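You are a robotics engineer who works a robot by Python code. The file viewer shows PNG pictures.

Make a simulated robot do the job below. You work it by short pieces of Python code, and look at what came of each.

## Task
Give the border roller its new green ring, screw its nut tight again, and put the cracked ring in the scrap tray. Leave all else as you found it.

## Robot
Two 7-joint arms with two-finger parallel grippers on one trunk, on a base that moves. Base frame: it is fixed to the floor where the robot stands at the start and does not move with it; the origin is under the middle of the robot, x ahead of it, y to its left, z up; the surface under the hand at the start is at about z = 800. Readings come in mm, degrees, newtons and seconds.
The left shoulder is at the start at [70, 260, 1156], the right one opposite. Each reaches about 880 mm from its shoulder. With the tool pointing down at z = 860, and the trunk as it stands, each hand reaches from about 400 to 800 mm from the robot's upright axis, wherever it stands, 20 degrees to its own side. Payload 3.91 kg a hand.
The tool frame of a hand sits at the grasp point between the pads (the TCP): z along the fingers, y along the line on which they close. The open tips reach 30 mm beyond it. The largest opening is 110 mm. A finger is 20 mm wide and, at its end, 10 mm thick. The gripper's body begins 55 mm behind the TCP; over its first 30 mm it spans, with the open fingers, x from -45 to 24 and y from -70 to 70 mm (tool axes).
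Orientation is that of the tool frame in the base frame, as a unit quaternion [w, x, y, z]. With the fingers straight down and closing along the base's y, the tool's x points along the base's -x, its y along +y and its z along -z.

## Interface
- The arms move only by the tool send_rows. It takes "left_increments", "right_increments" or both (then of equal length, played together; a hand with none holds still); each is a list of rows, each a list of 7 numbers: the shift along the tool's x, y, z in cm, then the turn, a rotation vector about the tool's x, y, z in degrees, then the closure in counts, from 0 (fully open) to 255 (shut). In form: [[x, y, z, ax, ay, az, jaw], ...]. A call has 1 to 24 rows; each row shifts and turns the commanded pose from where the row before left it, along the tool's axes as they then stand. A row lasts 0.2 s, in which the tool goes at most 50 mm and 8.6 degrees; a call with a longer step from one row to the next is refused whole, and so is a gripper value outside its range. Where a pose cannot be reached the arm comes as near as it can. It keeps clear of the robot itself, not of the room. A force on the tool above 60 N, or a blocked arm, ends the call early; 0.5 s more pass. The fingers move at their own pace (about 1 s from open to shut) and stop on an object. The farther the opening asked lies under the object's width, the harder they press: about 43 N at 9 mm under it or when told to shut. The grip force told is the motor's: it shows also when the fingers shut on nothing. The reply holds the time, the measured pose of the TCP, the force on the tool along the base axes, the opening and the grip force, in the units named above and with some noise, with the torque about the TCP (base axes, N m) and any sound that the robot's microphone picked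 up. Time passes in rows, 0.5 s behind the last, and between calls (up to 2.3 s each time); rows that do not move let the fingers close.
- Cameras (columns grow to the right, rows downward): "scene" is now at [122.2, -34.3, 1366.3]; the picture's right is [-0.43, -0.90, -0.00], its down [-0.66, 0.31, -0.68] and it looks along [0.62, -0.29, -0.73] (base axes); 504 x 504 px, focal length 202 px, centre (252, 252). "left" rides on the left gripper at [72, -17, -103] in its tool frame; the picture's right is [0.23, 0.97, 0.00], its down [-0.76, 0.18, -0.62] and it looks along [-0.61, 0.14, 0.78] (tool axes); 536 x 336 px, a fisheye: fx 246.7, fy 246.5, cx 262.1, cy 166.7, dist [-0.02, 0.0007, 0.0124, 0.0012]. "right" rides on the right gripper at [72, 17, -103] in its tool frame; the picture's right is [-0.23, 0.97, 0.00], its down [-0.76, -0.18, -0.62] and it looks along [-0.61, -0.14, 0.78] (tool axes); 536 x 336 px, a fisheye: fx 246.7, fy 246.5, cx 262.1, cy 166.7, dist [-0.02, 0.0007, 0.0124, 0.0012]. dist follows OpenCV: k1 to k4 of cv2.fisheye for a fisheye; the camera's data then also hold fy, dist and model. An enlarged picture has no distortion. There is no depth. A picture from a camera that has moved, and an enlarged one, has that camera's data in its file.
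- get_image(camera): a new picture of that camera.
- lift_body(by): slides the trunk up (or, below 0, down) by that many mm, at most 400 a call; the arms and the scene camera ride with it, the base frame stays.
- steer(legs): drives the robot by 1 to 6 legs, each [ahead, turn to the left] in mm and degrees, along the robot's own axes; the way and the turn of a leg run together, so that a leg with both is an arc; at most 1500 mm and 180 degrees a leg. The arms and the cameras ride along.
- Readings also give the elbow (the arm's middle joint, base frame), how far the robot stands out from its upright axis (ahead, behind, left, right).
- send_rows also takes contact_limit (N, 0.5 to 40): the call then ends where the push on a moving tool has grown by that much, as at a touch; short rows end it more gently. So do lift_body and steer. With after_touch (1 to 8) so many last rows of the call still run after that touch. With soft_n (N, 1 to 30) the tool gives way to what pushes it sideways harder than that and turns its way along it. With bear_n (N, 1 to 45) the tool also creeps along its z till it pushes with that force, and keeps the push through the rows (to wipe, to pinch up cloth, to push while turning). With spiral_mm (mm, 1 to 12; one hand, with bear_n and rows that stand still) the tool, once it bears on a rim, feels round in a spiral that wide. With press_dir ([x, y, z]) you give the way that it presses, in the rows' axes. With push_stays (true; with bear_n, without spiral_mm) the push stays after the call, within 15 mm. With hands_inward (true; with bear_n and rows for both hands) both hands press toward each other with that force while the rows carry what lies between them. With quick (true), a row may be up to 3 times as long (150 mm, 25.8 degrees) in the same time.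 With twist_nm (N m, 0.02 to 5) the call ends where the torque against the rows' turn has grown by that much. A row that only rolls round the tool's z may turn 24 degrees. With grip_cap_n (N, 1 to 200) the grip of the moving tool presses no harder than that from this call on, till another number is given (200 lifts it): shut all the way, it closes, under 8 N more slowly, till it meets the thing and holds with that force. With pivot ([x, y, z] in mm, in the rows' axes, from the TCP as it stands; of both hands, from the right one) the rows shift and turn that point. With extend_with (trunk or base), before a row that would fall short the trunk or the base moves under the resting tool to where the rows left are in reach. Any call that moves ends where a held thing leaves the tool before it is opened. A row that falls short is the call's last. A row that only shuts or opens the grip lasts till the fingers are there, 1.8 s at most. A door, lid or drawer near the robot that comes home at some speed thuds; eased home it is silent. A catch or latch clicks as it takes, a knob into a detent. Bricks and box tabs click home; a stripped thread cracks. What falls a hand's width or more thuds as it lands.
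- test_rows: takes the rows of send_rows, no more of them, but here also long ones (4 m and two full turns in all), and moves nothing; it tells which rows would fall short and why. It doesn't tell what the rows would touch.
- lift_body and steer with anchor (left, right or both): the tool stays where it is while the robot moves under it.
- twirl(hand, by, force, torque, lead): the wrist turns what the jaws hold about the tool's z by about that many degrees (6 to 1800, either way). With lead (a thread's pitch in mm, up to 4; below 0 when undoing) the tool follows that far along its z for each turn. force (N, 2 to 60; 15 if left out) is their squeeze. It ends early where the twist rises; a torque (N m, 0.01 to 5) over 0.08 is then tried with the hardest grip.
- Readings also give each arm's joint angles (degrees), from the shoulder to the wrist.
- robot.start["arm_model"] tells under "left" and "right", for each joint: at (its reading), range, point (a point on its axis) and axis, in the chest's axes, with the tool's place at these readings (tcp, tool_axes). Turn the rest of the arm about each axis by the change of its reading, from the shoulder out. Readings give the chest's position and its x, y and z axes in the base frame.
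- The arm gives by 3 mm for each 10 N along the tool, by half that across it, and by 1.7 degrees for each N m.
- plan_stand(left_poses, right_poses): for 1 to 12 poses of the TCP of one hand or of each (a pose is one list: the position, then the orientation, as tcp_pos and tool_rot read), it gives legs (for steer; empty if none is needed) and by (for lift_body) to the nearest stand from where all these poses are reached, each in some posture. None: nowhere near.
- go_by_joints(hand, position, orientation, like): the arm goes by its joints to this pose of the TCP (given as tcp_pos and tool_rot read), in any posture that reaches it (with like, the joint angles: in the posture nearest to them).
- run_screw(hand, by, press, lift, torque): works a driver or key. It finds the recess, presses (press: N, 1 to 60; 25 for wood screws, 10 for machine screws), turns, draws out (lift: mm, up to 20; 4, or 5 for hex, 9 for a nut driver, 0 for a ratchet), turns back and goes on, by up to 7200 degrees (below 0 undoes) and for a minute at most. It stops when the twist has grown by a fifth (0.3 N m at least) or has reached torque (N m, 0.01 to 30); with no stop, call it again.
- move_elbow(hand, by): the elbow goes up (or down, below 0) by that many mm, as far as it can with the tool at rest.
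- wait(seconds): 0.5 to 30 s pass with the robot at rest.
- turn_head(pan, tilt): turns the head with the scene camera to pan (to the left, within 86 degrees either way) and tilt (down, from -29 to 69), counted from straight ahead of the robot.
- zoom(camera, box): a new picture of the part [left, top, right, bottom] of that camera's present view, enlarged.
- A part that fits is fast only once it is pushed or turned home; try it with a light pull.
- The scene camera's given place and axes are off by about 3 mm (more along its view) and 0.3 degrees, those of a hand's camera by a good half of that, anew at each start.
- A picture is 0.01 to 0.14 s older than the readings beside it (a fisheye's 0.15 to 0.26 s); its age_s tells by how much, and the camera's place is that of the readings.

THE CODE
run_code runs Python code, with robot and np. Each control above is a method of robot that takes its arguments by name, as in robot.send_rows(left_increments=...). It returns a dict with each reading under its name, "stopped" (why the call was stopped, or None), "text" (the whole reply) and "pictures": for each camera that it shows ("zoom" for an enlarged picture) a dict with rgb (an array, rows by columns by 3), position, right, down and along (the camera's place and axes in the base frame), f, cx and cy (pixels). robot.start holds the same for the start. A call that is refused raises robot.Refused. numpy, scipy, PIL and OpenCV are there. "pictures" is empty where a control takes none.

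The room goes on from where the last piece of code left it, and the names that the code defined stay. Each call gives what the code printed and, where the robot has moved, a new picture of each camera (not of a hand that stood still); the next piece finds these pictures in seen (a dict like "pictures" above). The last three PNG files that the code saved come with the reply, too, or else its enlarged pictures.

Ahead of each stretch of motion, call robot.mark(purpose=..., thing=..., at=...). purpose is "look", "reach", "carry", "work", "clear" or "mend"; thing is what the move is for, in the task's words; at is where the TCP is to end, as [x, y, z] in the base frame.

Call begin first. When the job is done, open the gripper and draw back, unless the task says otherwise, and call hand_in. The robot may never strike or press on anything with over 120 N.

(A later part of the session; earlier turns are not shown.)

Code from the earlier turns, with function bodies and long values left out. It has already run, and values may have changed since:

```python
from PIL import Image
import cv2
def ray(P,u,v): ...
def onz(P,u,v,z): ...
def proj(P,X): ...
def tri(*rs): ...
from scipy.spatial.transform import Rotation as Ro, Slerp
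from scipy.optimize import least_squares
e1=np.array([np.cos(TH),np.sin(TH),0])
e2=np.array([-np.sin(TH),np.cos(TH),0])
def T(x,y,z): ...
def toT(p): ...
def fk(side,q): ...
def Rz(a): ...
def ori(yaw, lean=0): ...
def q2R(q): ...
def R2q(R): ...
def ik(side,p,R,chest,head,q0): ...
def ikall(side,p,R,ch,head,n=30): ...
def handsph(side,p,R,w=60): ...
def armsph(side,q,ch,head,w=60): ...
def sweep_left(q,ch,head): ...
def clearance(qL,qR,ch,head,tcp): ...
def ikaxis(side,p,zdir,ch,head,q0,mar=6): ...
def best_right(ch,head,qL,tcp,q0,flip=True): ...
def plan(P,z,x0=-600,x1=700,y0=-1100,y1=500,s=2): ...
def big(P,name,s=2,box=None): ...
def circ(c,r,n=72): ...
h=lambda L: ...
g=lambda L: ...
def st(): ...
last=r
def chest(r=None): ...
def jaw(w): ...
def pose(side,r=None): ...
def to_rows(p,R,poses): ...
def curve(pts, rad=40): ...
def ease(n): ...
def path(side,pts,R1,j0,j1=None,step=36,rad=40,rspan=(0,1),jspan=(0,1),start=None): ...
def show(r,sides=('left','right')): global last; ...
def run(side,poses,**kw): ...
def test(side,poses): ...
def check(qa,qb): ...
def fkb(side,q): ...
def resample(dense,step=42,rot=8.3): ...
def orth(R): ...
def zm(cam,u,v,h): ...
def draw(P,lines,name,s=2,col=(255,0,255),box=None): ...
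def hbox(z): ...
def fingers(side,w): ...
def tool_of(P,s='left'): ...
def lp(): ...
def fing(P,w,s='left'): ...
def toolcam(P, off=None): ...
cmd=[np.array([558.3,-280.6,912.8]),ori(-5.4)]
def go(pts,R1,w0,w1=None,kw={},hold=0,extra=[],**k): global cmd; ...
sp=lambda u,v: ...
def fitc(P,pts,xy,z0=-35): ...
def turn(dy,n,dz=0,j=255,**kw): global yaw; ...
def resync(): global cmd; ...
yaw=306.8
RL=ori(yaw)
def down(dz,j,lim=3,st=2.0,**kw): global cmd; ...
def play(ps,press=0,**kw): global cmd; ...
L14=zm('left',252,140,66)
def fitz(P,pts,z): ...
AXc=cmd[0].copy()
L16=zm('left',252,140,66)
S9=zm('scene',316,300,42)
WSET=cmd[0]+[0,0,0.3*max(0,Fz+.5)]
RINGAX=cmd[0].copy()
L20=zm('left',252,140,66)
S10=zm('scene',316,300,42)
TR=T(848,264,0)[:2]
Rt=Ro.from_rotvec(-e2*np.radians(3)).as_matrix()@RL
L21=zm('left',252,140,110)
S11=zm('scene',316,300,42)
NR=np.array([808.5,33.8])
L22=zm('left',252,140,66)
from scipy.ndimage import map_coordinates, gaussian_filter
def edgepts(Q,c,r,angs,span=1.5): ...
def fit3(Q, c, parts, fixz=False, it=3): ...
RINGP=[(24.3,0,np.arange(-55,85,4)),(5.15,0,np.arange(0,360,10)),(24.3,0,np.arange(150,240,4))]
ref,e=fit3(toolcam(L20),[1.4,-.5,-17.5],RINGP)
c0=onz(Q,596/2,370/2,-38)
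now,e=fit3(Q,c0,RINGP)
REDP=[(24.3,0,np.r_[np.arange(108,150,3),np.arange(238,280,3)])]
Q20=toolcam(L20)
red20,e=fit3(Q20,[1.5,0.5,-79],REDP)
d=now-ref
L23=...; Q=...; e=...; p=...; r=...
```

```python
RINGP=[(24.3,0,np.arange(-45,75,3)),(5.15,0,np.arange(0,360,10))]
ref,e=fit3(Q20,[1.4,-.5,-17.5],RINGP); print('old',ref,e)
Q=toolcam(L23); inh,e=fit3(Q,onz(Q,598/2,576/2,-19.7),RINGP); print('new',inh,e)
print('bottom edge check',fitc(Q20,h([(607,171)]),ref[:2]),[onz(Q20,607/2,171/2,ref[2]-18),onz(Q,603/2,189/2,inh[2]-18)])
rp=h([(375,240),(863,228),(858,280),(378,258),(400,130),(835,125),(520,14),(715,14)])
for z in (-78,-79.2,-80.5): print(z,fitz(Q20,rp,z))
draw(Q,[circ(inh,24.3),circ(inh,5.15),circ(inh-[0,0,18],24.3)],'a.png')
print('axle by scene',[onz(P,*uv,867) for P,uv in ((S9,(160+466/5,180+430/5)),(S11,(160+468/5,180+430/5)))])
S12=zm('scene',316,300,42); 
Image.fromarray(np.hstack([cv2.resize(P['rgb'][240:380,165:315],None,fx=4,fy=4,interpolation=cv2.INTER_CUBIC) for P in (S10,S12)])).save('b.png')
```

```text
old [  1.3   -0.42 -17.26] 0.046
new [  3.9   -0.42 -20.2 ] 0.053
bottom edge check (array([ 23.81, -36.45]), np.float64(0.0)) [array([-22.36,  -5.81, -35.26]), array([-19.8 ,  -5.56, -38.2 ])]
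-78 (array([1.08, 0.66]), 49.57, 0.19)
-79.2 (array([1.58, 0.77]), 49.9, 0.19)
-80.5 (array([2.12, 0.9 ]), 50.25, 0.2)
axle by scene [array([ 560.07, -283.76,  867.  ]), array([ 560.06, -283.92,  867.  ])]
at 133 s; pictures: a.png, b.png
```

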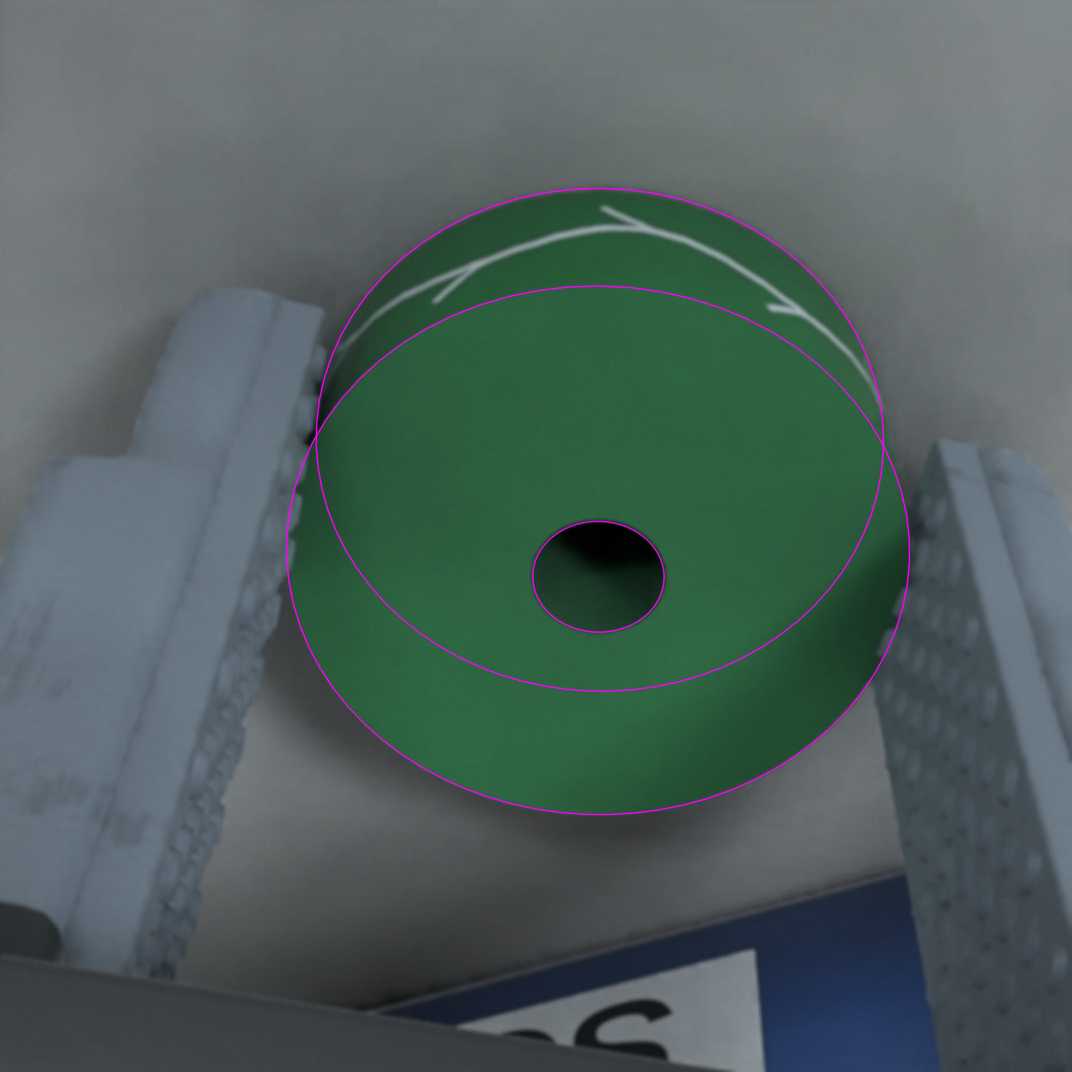

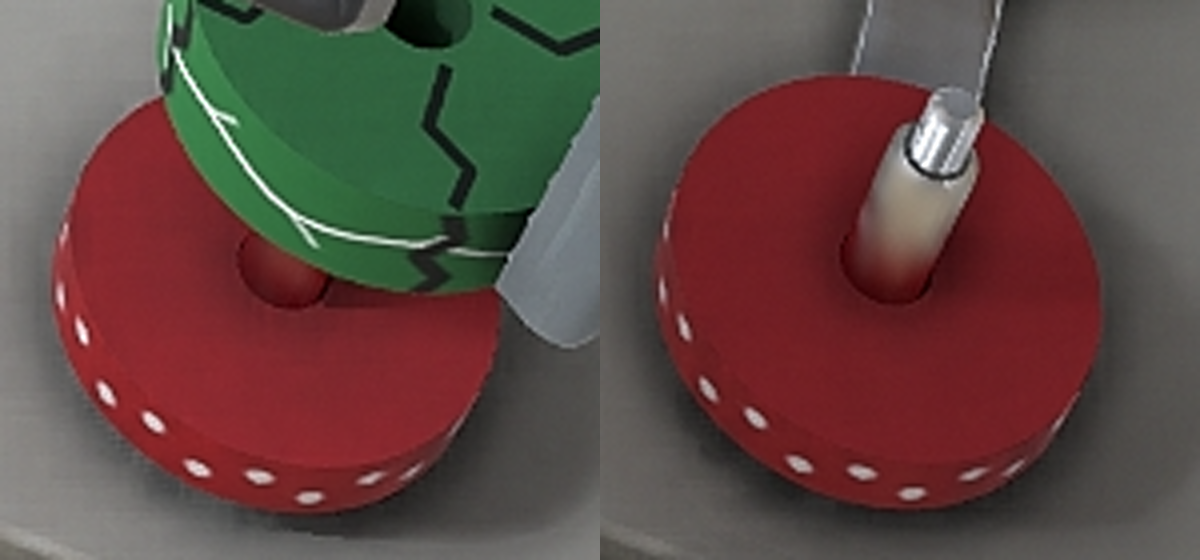

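```python
SEAT=RINGAX+Rz(yaw)@np.array([-2.5,0.5,2.94]); print(SEAT)
robot.mark(purpose="carry", thing="new green ring", at=[float(x) for x in SEAT])
r=go([np.r_[cmd[0][:2],915],T(655,50,935),np.r_[SEAT[:2],935],np.r_[SEAT[:2],908]],RL,0,step=40,rad=[40,70,20],extra=[(np.r_[SEAT[:2],903],RL,255),(np.r_[SEAT[:2],899],RL,255)])
L24=zm('left',252,140,66); big(L24,'a.png')
S13=zm('scene',316,300,42); big(S13,'b.png',5,(160,180,370,390))
```

```text
[ 558.89 -280.16  866.44]
16 rows; cmd [ 558.89 -280.16  899.  ]
t 136.6 stopped: None
left [559.5, -281.0, 899.0] yaw -53.1 z [0.004, -0.002, -1.0] F [-0.7, -0.2, 0.3] M [0.02, -0.02, 0.02] w 48.4 f 20.4 q [105.0, -12.0, -107.0, 92.0, -69.0, 14.0, 153.0]
right [705.7, -332.8, 846.4] yaw 160.2 z [-0.22, 0.081, -0.972] F [1.1, 0.2, 5.3] M [0.01, 0.16, 0.09] w 24.9 f 42.9 q [97.0, -0.0, -125.0, 57.0, -69.0, 37.0, -23.0]
  > left joints allow a turn about the tool's z of: [180.0, -20.0]
  by camera [ 558.86 -280.69  897.83]
at 137 s; pictures: scene, left, a.png, b.png
```

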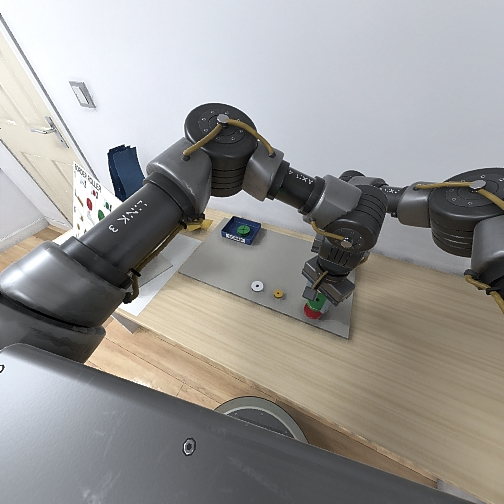

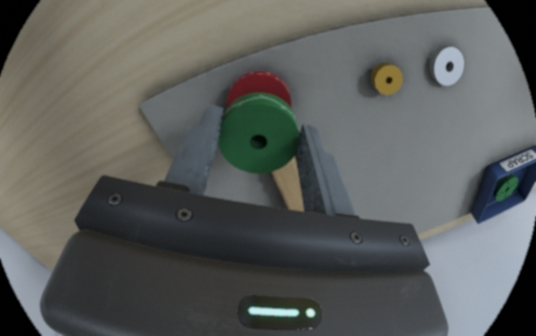

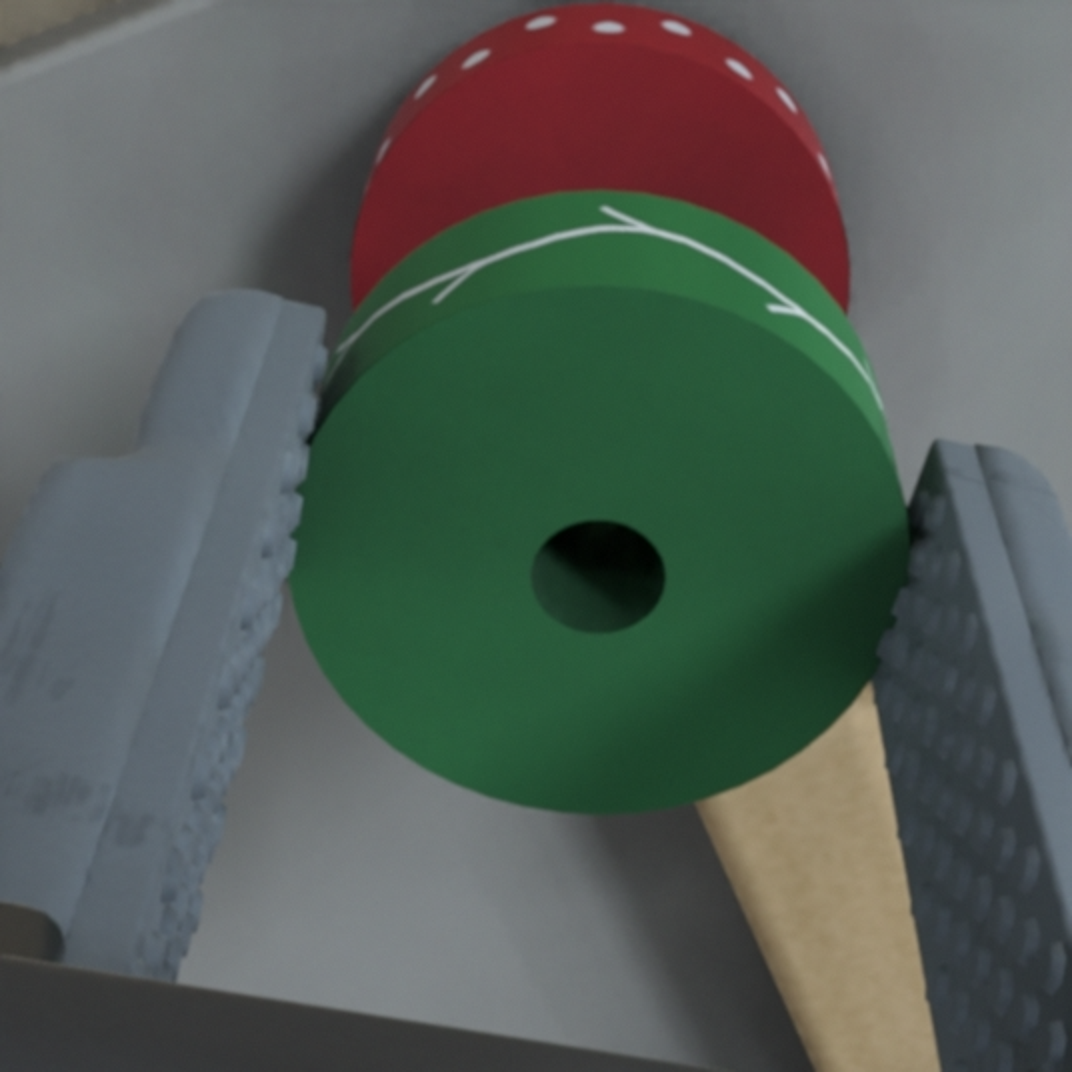

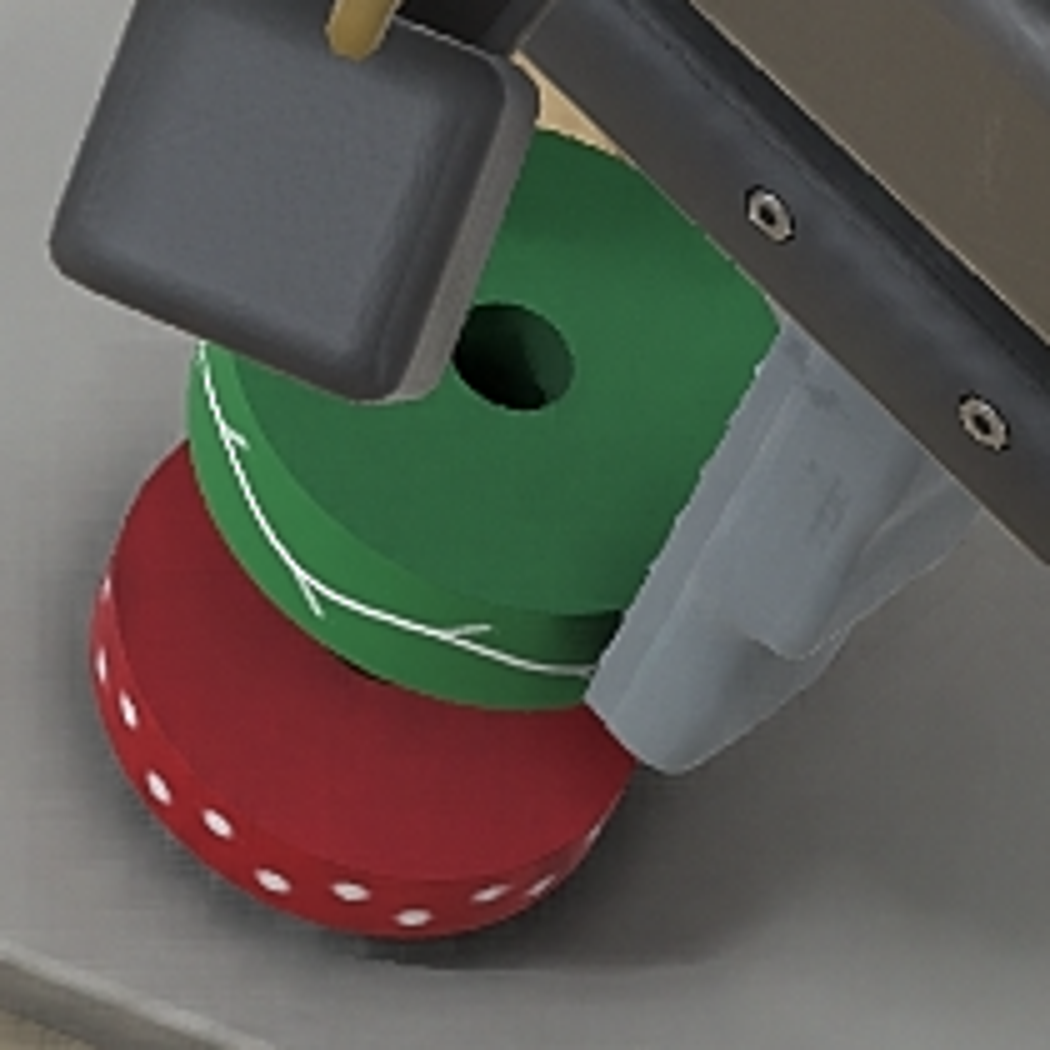

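```python
Q=toolcam(L24)
rp=h([(350,285),(850,275),(848,305),(610,41),(470,84),(740,80),(385,165),(818,160)])
for z in (-67.5,-69,-70.5): 
    f_=fitz(Q,rp,z); gap=-z-38.2
    s=onz(S13,160+513/5,180+356/5,847+gap)[:2]-np.array([560.06,-283.8])
    print(z,f_,'axle minus ring (hand cam)',f_[0]-inh[:2],'(scene)',-(Rz(-yaw)[:2,:2]@s))
print([onz(P,160+u/5,180+v/5,822) for P,u,v in ((S11,417,918),(S13,413,917))])
```

```text
-67.5 (array([ 2.  , -0.85]), 48.52, 0.45) axle minus ring (hand cam) [-1.9  -0.42] (scene) [-3.59 -0.58]
-69 (array([ 2.67, -0.7 ]), 48.95, 0.46) axle minus ring (hand cam) [-1.23 -0.28] (scene) [-2.66 -0.16]
-70.5 (array([ 3.33, -0.56]), 49.38, 0.46) axle minus ring (hand cam) [-0.56 -0.14] (scene) [-1.74  0.25]
[array([ 534.42, -285.65,  822.  ]), array([ 534.68, -285.45,  822.  ])]
at 137 s; pictures: none, as the robot has not moved
```

```python
SEAT2=SEAT+Rz(yaw)@np.array([-1.1,-0.2,0])
robot.mark(purpose="carry", thing="new green ring", at=[float(x) for x in SEAT2])
r=play([(np.r_[SEAT2[:2],z],RL,255) for z in (896,893,890,886,881,876,872,869,866)],contact_limit=12)
L25=zm('left',252,140,66); big(L25,'a.png')
S14=zm('scene',316,300,42); big(S14,'b.png',5,(160,180,370,390))
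```

```text
9 rows; cmd [ 558.07 -279.4   866.  ]
t 138.6 stopped: None
left [557.2, -279.7, 869.0] yaw -53.1 z [0.004, -0.002, -1.0] F [-0.7, 0.3, 6.7] M [0.04, 0.06, 0.0] w 48.4 f 20.7 q [102.0, -13.0, -109.0, 92.0, -68.0, 10.0, 153.0]
right [705.7, -332.8, 846.4] yaw 160.2 z [-0.22, 0.081, -0.972] F [1.0, 0.5, 3.8] M [-0.01, 0.05, 0.06] w 24.9 f 43.5 q [97.0, -0.0, -125.0, 57.0, -69.0, 37.0, -23.0]
  > left joints allow a turn about the tool's z of: [170.0, -20.0]
  by camera [ 558.08 -280.19  868.33]
at 139 s; pictures: scene, left, a.png, b.png
```

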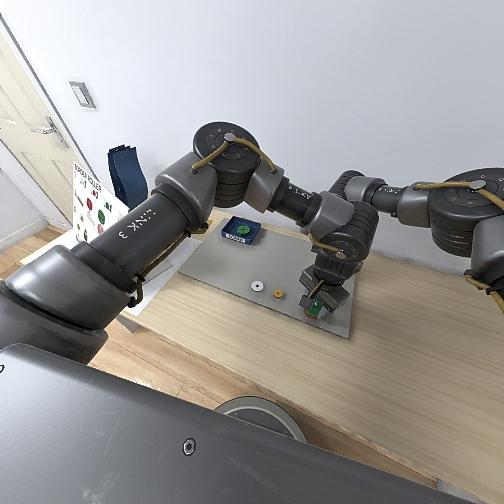

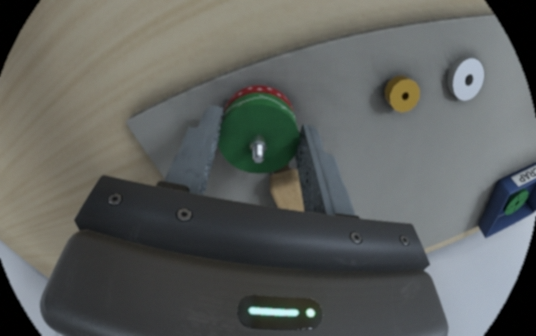

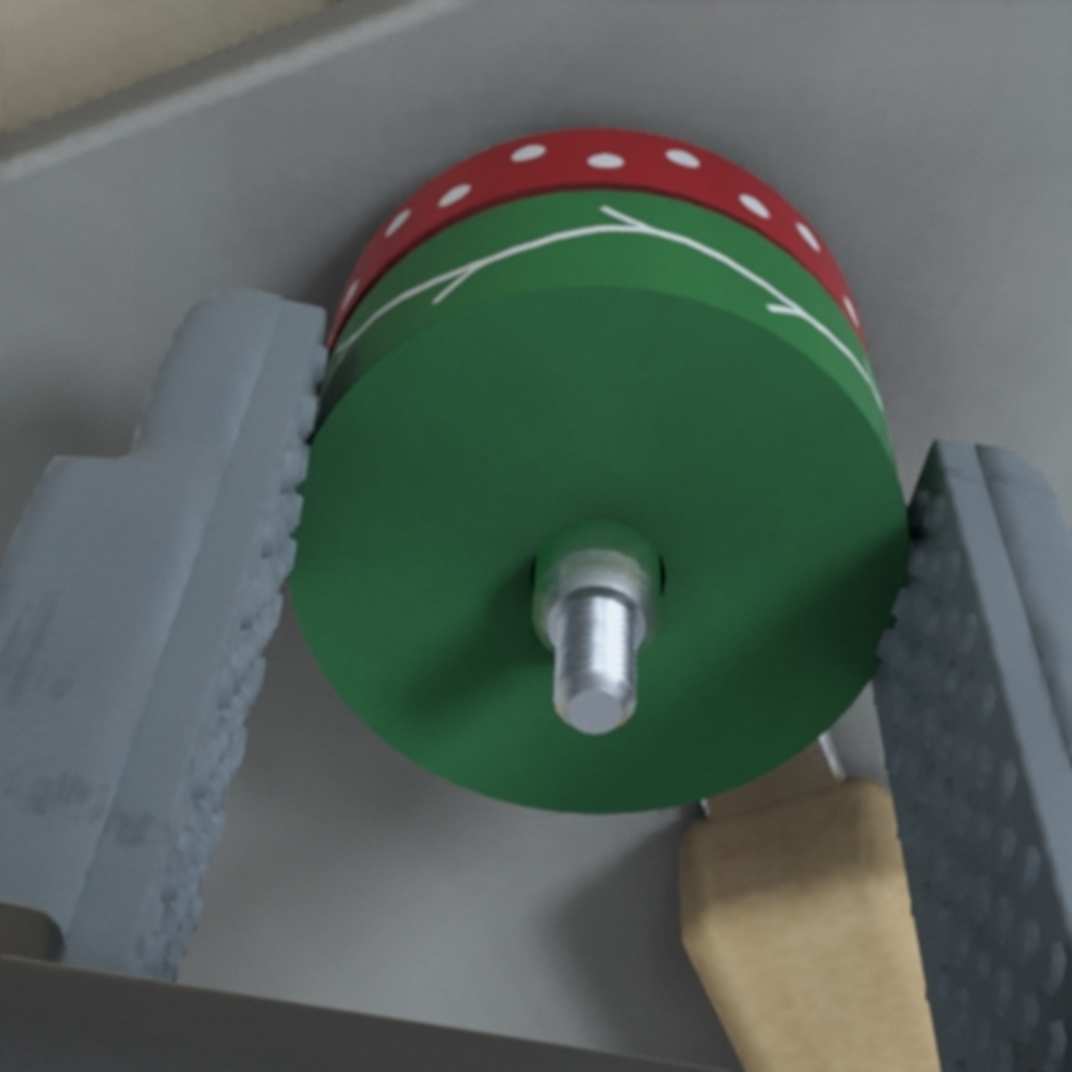

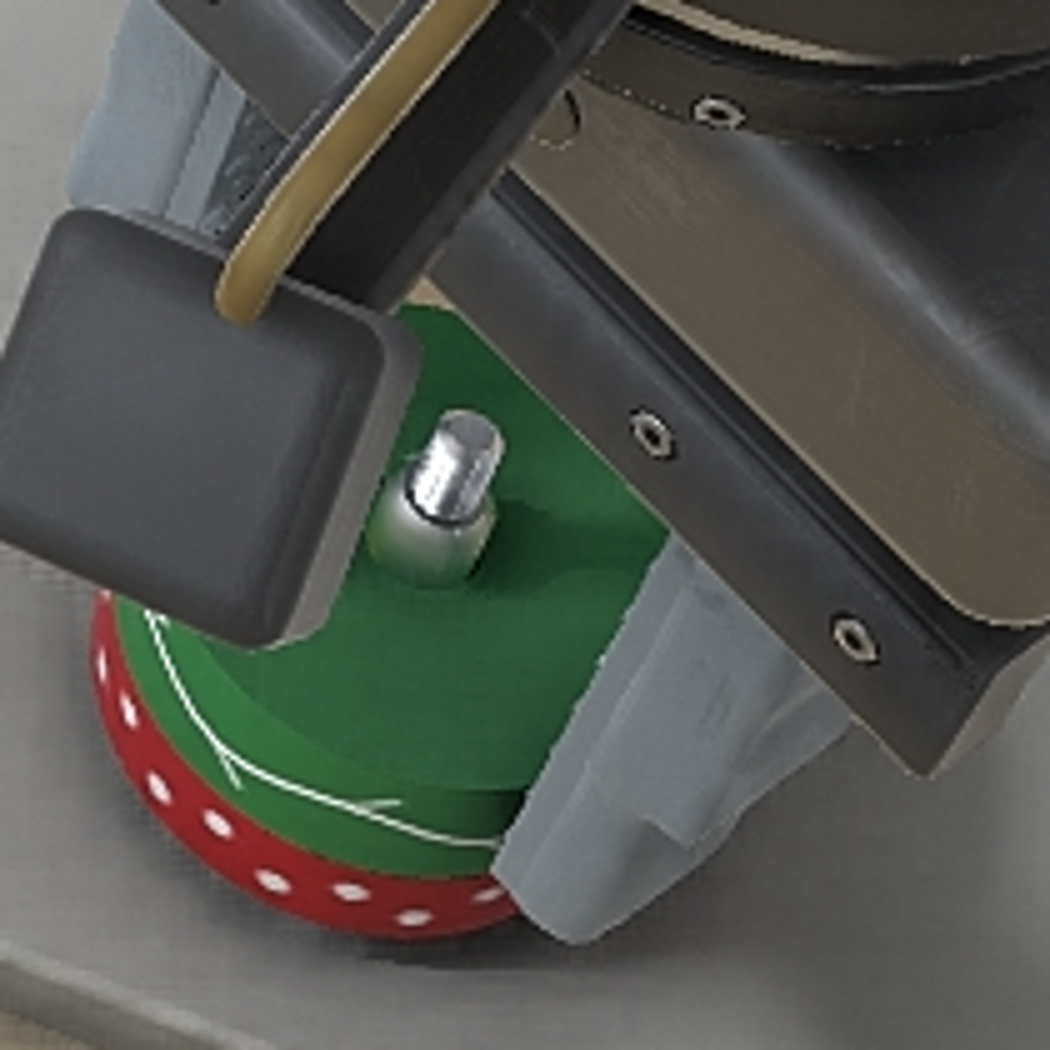

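```python
robot.mark(purpose="clear", thing="new green ring", at=[558,-279.4,915])
p=cmd[0]+[0,0,1.8]
r=play([(p,RL,255),(p,RL,jaw(60))])
L26=zm('left',252,140,66)
Wg=WSET+Rz(yaw)@np.array([-0.4,0.6,0])
robot.mark(purpose="reach", thing="washer", at=[float(x) for x in Wg])
r=go([np.r_[cmd[0][:2],922],np.r_[Wg[:2],915],np.r_[Wg[:2],844]],RL,60,49,step=32,rad=[22,45],jspan=(0.35,.8))
L27=zm('left',252,140,66)
WP=[(18.6,0,np.arange(-45,75,3)),(5.15,0,np.arange(0,360,10)),(18.6,0,np.arange(150,240,3))]
wref,e=fit3(toolcam(L16),[0.5,-.4,-23.5],WP); print('ref',wref,e)
Q=toolcam(L27); wn,e=fit3(Q,wref,WP); wn,e=fit3(Q,wn,WP); print('now',wn,e)
draw(Q,[circ(wn,18.6),circ(wn,5.15)],'a.png')
```

```text
2 rows; cmd [ 558.07 -279.4   867.8 ]
t 139.5 stopped: None
left [558.6, -280.6, 869.1] yaw -53.1 z [0.004, -0.002, -1.0] F [0.7, -0.4, -0.3] M [-0.01, -0.01, -0.01] w 60.2 f 0.1 q [102.0, -12.0, -109.0, 92.0, -68.0, 10.0, 153.0]
right [705.7, -332.8, 846.4] yaw 160.2 z [-0.22, 0.081, -0.972] F [-0.5, 0.5, 5.4] M [0.0, 0.18, 0.1] w 24.9 f 42.8 q [97.0, -0.0, -125.0, 57.0, -69.0, 37.0, -23.0]
  > left joints allow a turn about the tool's z of: [170.0, -20.0]
  by camera [ 558.94 -279.16  868.29]
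11 rows; cmd [ 633.55 -118.67  844.  ]
t 142.2 stopped: None
left [634.2, -118.2, 843.7] yaw -53.1 z [-0.002, 0.001, -1.0] F [-0.2, -0.7, 0.9] M [0.02, -0.02, -0.02] w 49.3 f 0.0 q [101.0, 12.0, -116.0, 105.0, -65.0, 4.0, 140.0]
right [705.7, -332.9, 846.4] yaw 160.2 z [-0.22, 0.081, -0.972] F [-0.2, -1.7, 5.0] M [-0.08, 0.03, 0.1] w 24.9 f 43.2 q [97.0, -0.0, -125.0, 57.0, -69.0, 37.0, -23.0]
  > left joints allow a turn about the tool's z of: [320.0, -30.0]
  by camera [ 634.79 -117.46  844.14]
ref [  0.47  -0.31 -23.84] 0.051
now [  0.77  -1.23 -24.12] 0.053
at 142 s; pictures: scene, left, a.png
```

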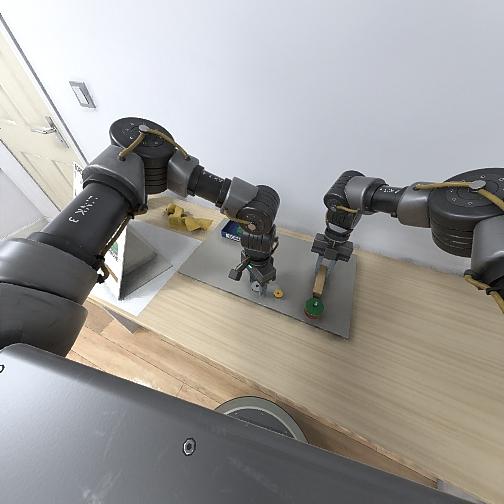

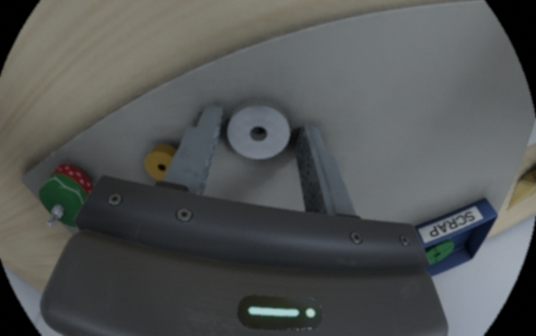

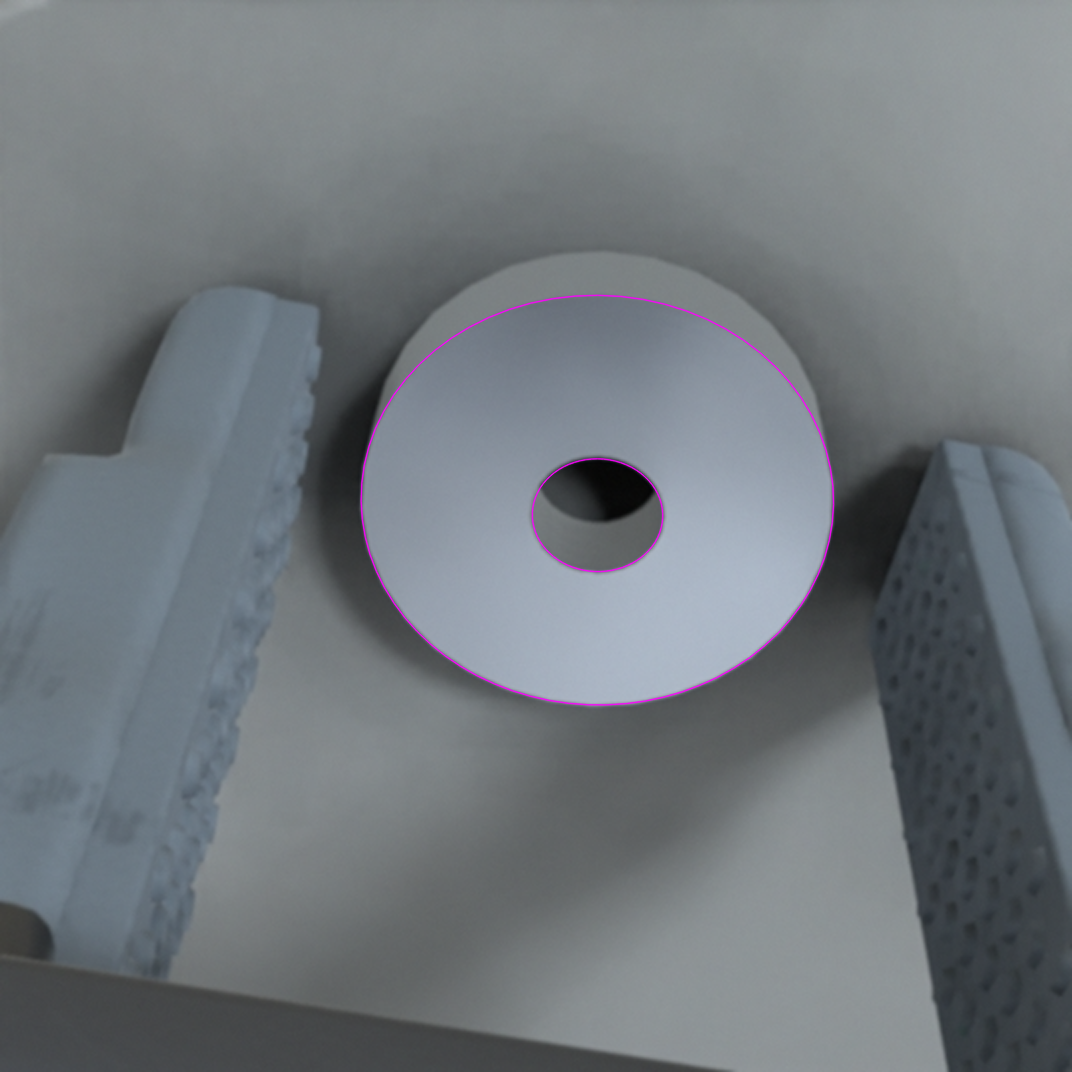

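```python
r=play([(cmd[0]+Rz(yaw)@np.array([0.3,-0.8,-0.3]),RL,jaw(44)),(cmd[0]+Rz(yaw)@np.array([0.3,-0.8,-0.3]),RL,255)])
L28=zm('left',252,140,66); wi,e=fit3(toolcam(L28),wref,WP); print('in hand',wi,e)
A1=SEAT2+Rz(yaw)@np.array([3.5,-0.5,0]); A2=AXc+Rz(yaw)@np.array([0.75,0.05,0]); print(A1,A2)
AXL=((A1+A2)/2)[:2]
Wp=AXL-(Rz(yaw)@wi)[:2]
robot.mark(purpose="carry", thing="washer", at=[float(Wp[0]),float(Wp[1]),879])
if abs(r['left_grip_width']-37)<1.2 and e<.15:
    r=go([np.r_[cmd[0][:2],918],np.r_[Wp,925],np.r_[Wp,903]],RL,0,step=32,rad=[45,18],extra=[(np.r_[Wp,898],RL,255),(np.r_[Wp,893],RL,255)])
    L29=zm('left',252,140,66); big(L29,'a.png')
```

```text
2 rows; cmd [ 633.09 -119.39  843.7 ]
t 143.7 stopped: None
left [633.2, -119.4, 843.8] yaw -53.1 z [0.003, 0.001, -1.0] F [-0.2, 0.0, 0.7] M [0.03, 0.01, -0.02] w 37.2 f 21.0 q [100.0, 12.0, -116.0, 106.0, -65.0, 4.0, 140.0]
right [705.7, -332.9, 846.4] yaw 160.2 z [-0.22, 0.081, -0.972] F [-1.0, 0.1, 5.2] M [-0.05, -0.02, 0.04] w 24.9 f 42.8 q [97.0, -0.0, -125.0, 57.0, -69.0, 37.0, -23.0]
  > left joints allow a turn about the tool's z of: [320.0, -30.0]
  by camera [ 634.67 -118.23  844.52]
in hand [  1.09  -0.33 -24.41] 0.055
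[ 559.77 -282.5   866.44] [ 559.33 -281.79  879.  ]
12 rows; cmd [ 559.16 -281.07  893.  ]
t 146.3 stopped: None
left [558.8, -281.8, 894.8] yaw -53.1 z [0.003, 0.001, -1.0] F [-0.4, 0.5, -0.2] M [0.0, 0.01, -0.02] w 36.9 f 20.9 q [104.0, -12.0, -108.0, 92.0, -69.0, 14.0, 153.0]
right [705.7, -332.9, 846.4] yaw 160.2 z [-0.22, 0.081, -0.972] F [-1.4, -0.2, 4.8] M [-0.04, 0.03, 0.03] w 24.9 f 43.2 q [97.0, -0.0, -125.0, 57.0, -69.0, 37.0, -23.0]
  > left joints allow a turn about the tool's z of: [170.0, -20.0]
  by camera [ 559.56 -280.92  893.06]
at 146 s; pictures: scene, left, a.png
```

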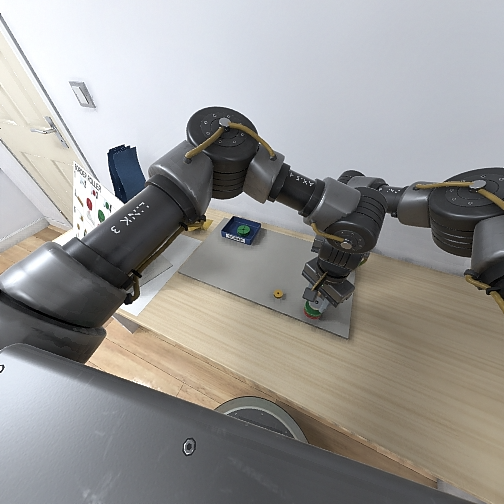

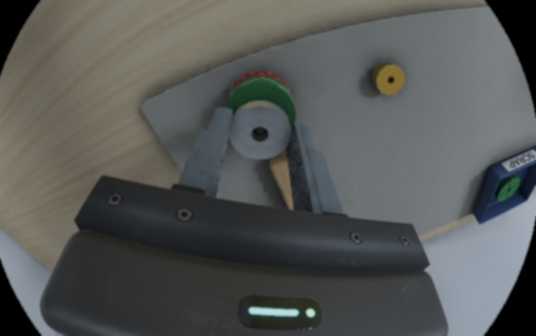

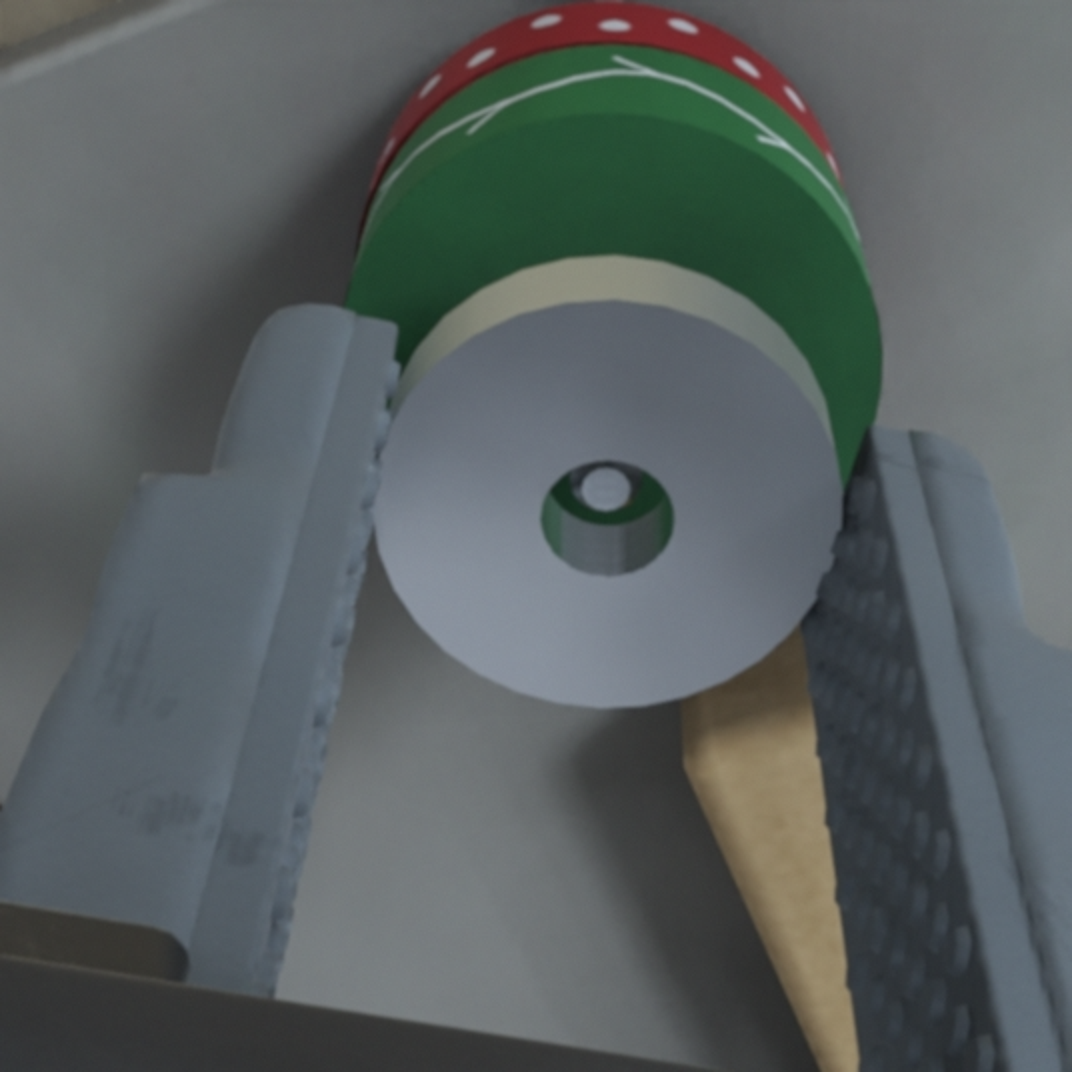

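```python
Q=toolcam(L29)
w14,e=fit3(toolcam(L14),[-1.4,-1.9,-23.5],[WP[0],WP[2]]); print(w14,e,[onz(Q,594.5/2,569/2,w14[2]+d) for d in (10,11,12)])
t_=onz(Q,606/2,489/2,-27.2); d=t_-wi; d[2]=0; print(t_,d)
Wp2=Wp+(Rz(yaw)@d)[:2]*0.8
robot.mark(purpose="carry", thing="washer", at=[float(Wp2[0]),float(Wp2[1]),879.5])
r=play([(np.r_[Wp2,z],RL,255) for z in (890.5,888,885,882,879.2)],contact_limit=12)
L30=zm('left',252,140,66); big(L30,'a.png')
```

```text
[ -0.55  -1.83 -25.08] 0.033 [array([ -0.06,  -1.57, -15.08]), array([ -0.69,  -1.7 , -14.08]), array([ -1.32,  -1.83, -13.08])]
[ -0.05  -0.74 -27.2 ] [-1.14 -0.41  0.  ]
5 rows; cmd [ 558.35 -280.54  879.2 ]
t 147.6 stopped: None
left [557.6, -282.2, 882.5] yaw -53.2 z [0.005, -0.003, -1.0] F [2.3, -2.8, 0.3] M [-0.07, -0.05, 0.02] w 36.9 f 21.0 q [103.0, -12.0, -108.0, 92.0, -68.0, 12.0, 153.0]
right [705.7, -332.8, 846.4] yaw 160.2 z [-0.22, 0.081, -0.972] F [-0.9, 0.4, 6.1] M [-0.05, 0.08, 0.07] w 24.9 f 42.4 q [97.0, -0.0, -125.0, 57.0, -69.0, 37.0, -23.0]
  > left joints allow a turn about the tool's z of: [170.0, -20.0]
  by camera [ 559.05 -281.49  880.75]
at 148 s; pictures: scene, left, a.png
```

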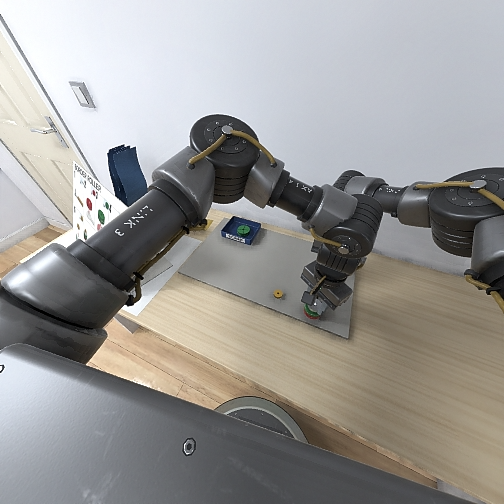

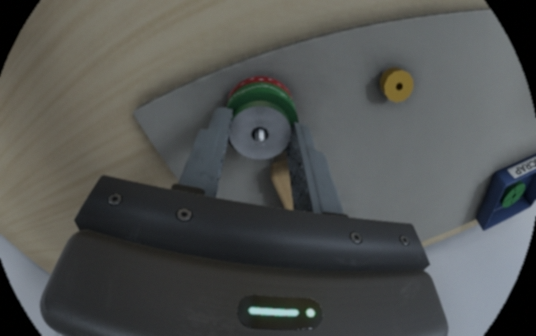

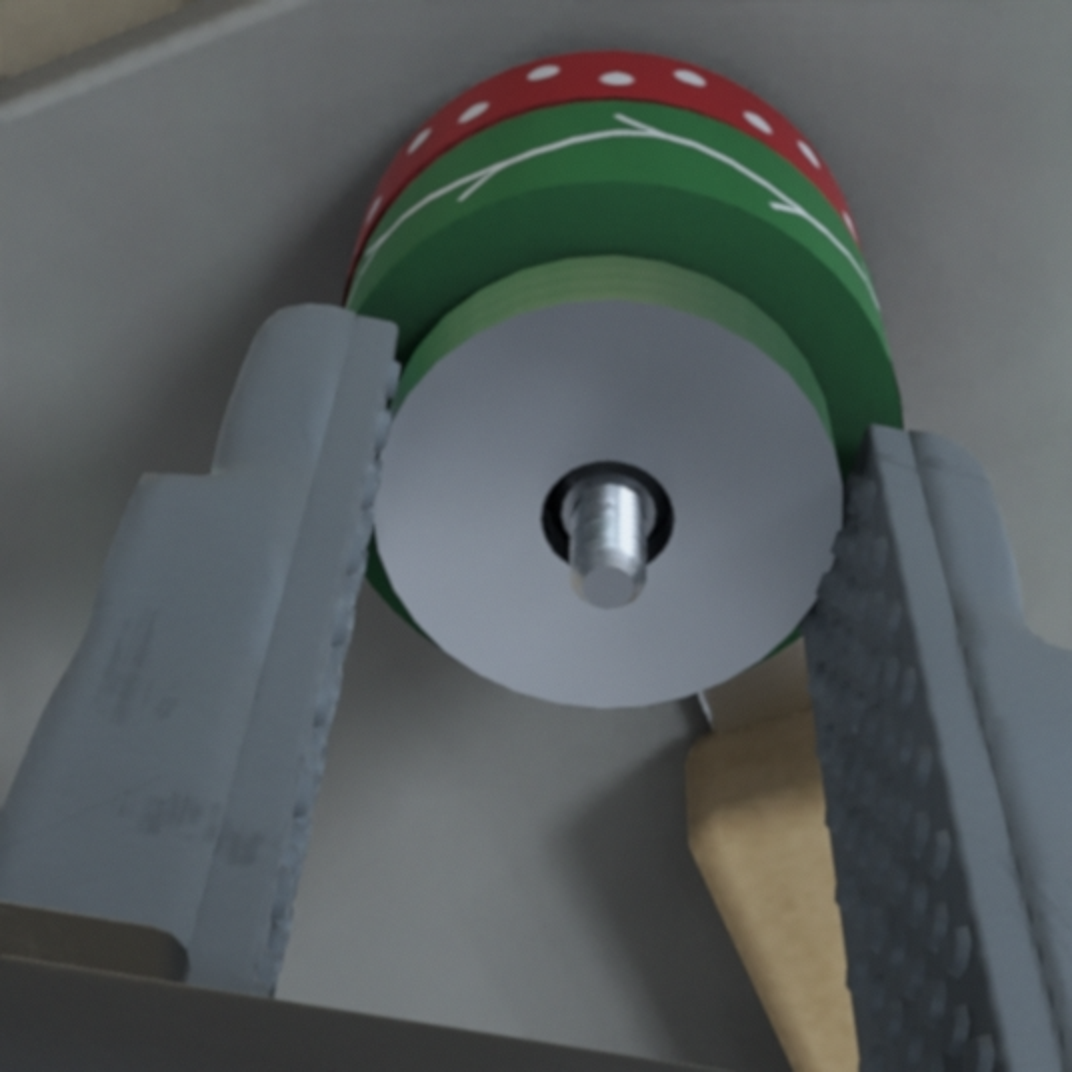

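```python
p=cmd[0]+Rz(yaw)@np.array([0.7,0.1,-2.3])
r=play([(p,RL,255)]*3)
L31=zm('left',252,140,66); big(L31,'b.png')
Fz=r['left_mean force'][2]
AXL=(cmd[0]+Rz(yaw)@wi)[:2]; print('axle',AXL)
if Fz>1:
    robot.mark(purpose="clear", thing="washer", at=[559,-281,915])
    p=cmd[0]+[0,0,0.3*Fz]
    r=play([(p,RL,255),(p,RL,jaw(47))])
    Ng=np.array([608.8,-184.9,845.2])+Rz(yaw)@np.array([-0.6,0,0])
    robot.mark(purpose="reach", thing="nut", at=[float(x) for x in Ng])
    r=go([np.r_[cmd[0][:2],920],np.r_[Ng[:2],915],Ng],RL,47,37,step=28,rad=[18,40],jspan=(0.35,.8))
    L32=zm('left',252,140,66); big(L32,'a.png')
    S15=zm('scene',316,300,42); big(S15,'c.png',5,(160,180,370,390))
```

```text
3 rows; cmd [ 558.85 -281.04  876.9 ]
t 148.3 stopped: None
left [560.7, -280.6, 880.7] yaw -53.2 z [0.003, 0.001, -1.0] F [1.0, 0.2, 4.5] M [-0.03, -0.01, 0.01] w 36.9 f 21.0 q [103.0, -12.0, -109.0, 91.0, -68.0, 12.0, 152.0]
right [705.7, -332.8, 846.4] yaw 160.2 z [-0.22, 0.081, -0.972] F [0.8, -0.9, 5.0] M [-0.09, 0.02, 0.0] w 24.9 f 43.1 q [97.0, -0.0, -125.0, 57.0, -69.0, 37.0, -23.0]
  > left_mean force: [0.96, -0.33, 4.78]
  > right_mean force: [0.87, -0.48, 4.2]
  > left joints allow a turn about the tool's z of: [170.0, -20.0]
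  by camera [ 559.44 -281.34  879.57]
axle [ 559.24 -282.11]
2 rows; cmd [ 558.85 -281.04  878.33]
t 149.0 stopped: None
left [558.9, -282.1, 879.0] yaw -53.2 z [0.004, -0.0, -1.0] F [-0.4, 0.4, -0.5] M [0.02, 0.04, 0.01] w 47.1 f 0.1 q [103.0, -13.0, -109.0, 91.0, -68.0, 12.0, 152.0]
right [705.7, -332.8, 846.4] yaw 160.2 z [-0.22, 0.081, -0.972] F [-1.1, -0.4, 5.7] M [-0.04, 0.15, 0.11] w 24.9 f 42.8 q [97.0, -0.0, -125.0, 57.0, -69.0, 37.0, -23.0]
  > left joints allow a turn about the tool's z of: [170.0, -20.0]
  by camera [ 559.49 -281.63  876.79]
9 rows; cmd [ 608.44 -184.42  845.2 ]
t 151.3 stopped: None
left [609.4, -183.6, 845.7] yaw -53.1 z [0.005, -0.003, -1.0] F [0.0, -0.3, 0.4] M [-0.01, 0.0, 0.0] w 37.2 f 0.0 q [100.0, 2.0, -113.0, 101.0, -66.0, 5.0, 146.0]
right [705.7, -332.8, 846.4] yaw 160.2 z [-0.22, 0.081, -0.972] F [-0.8, -1.5, 4.7] M [-0.05, -0.1, -0.01] w 24.9 f 42.8 q [97.0, -0.0, -125.0, 57.0, -69.0, 37.0, -23.0]
  > left joints allow a turn about the tool's z of: [330.0, -30.0]
  by camera [ 610.1  -184.28  846.69]
at 151 s; pictures: scene, left, b.png, a.png, c.png
```

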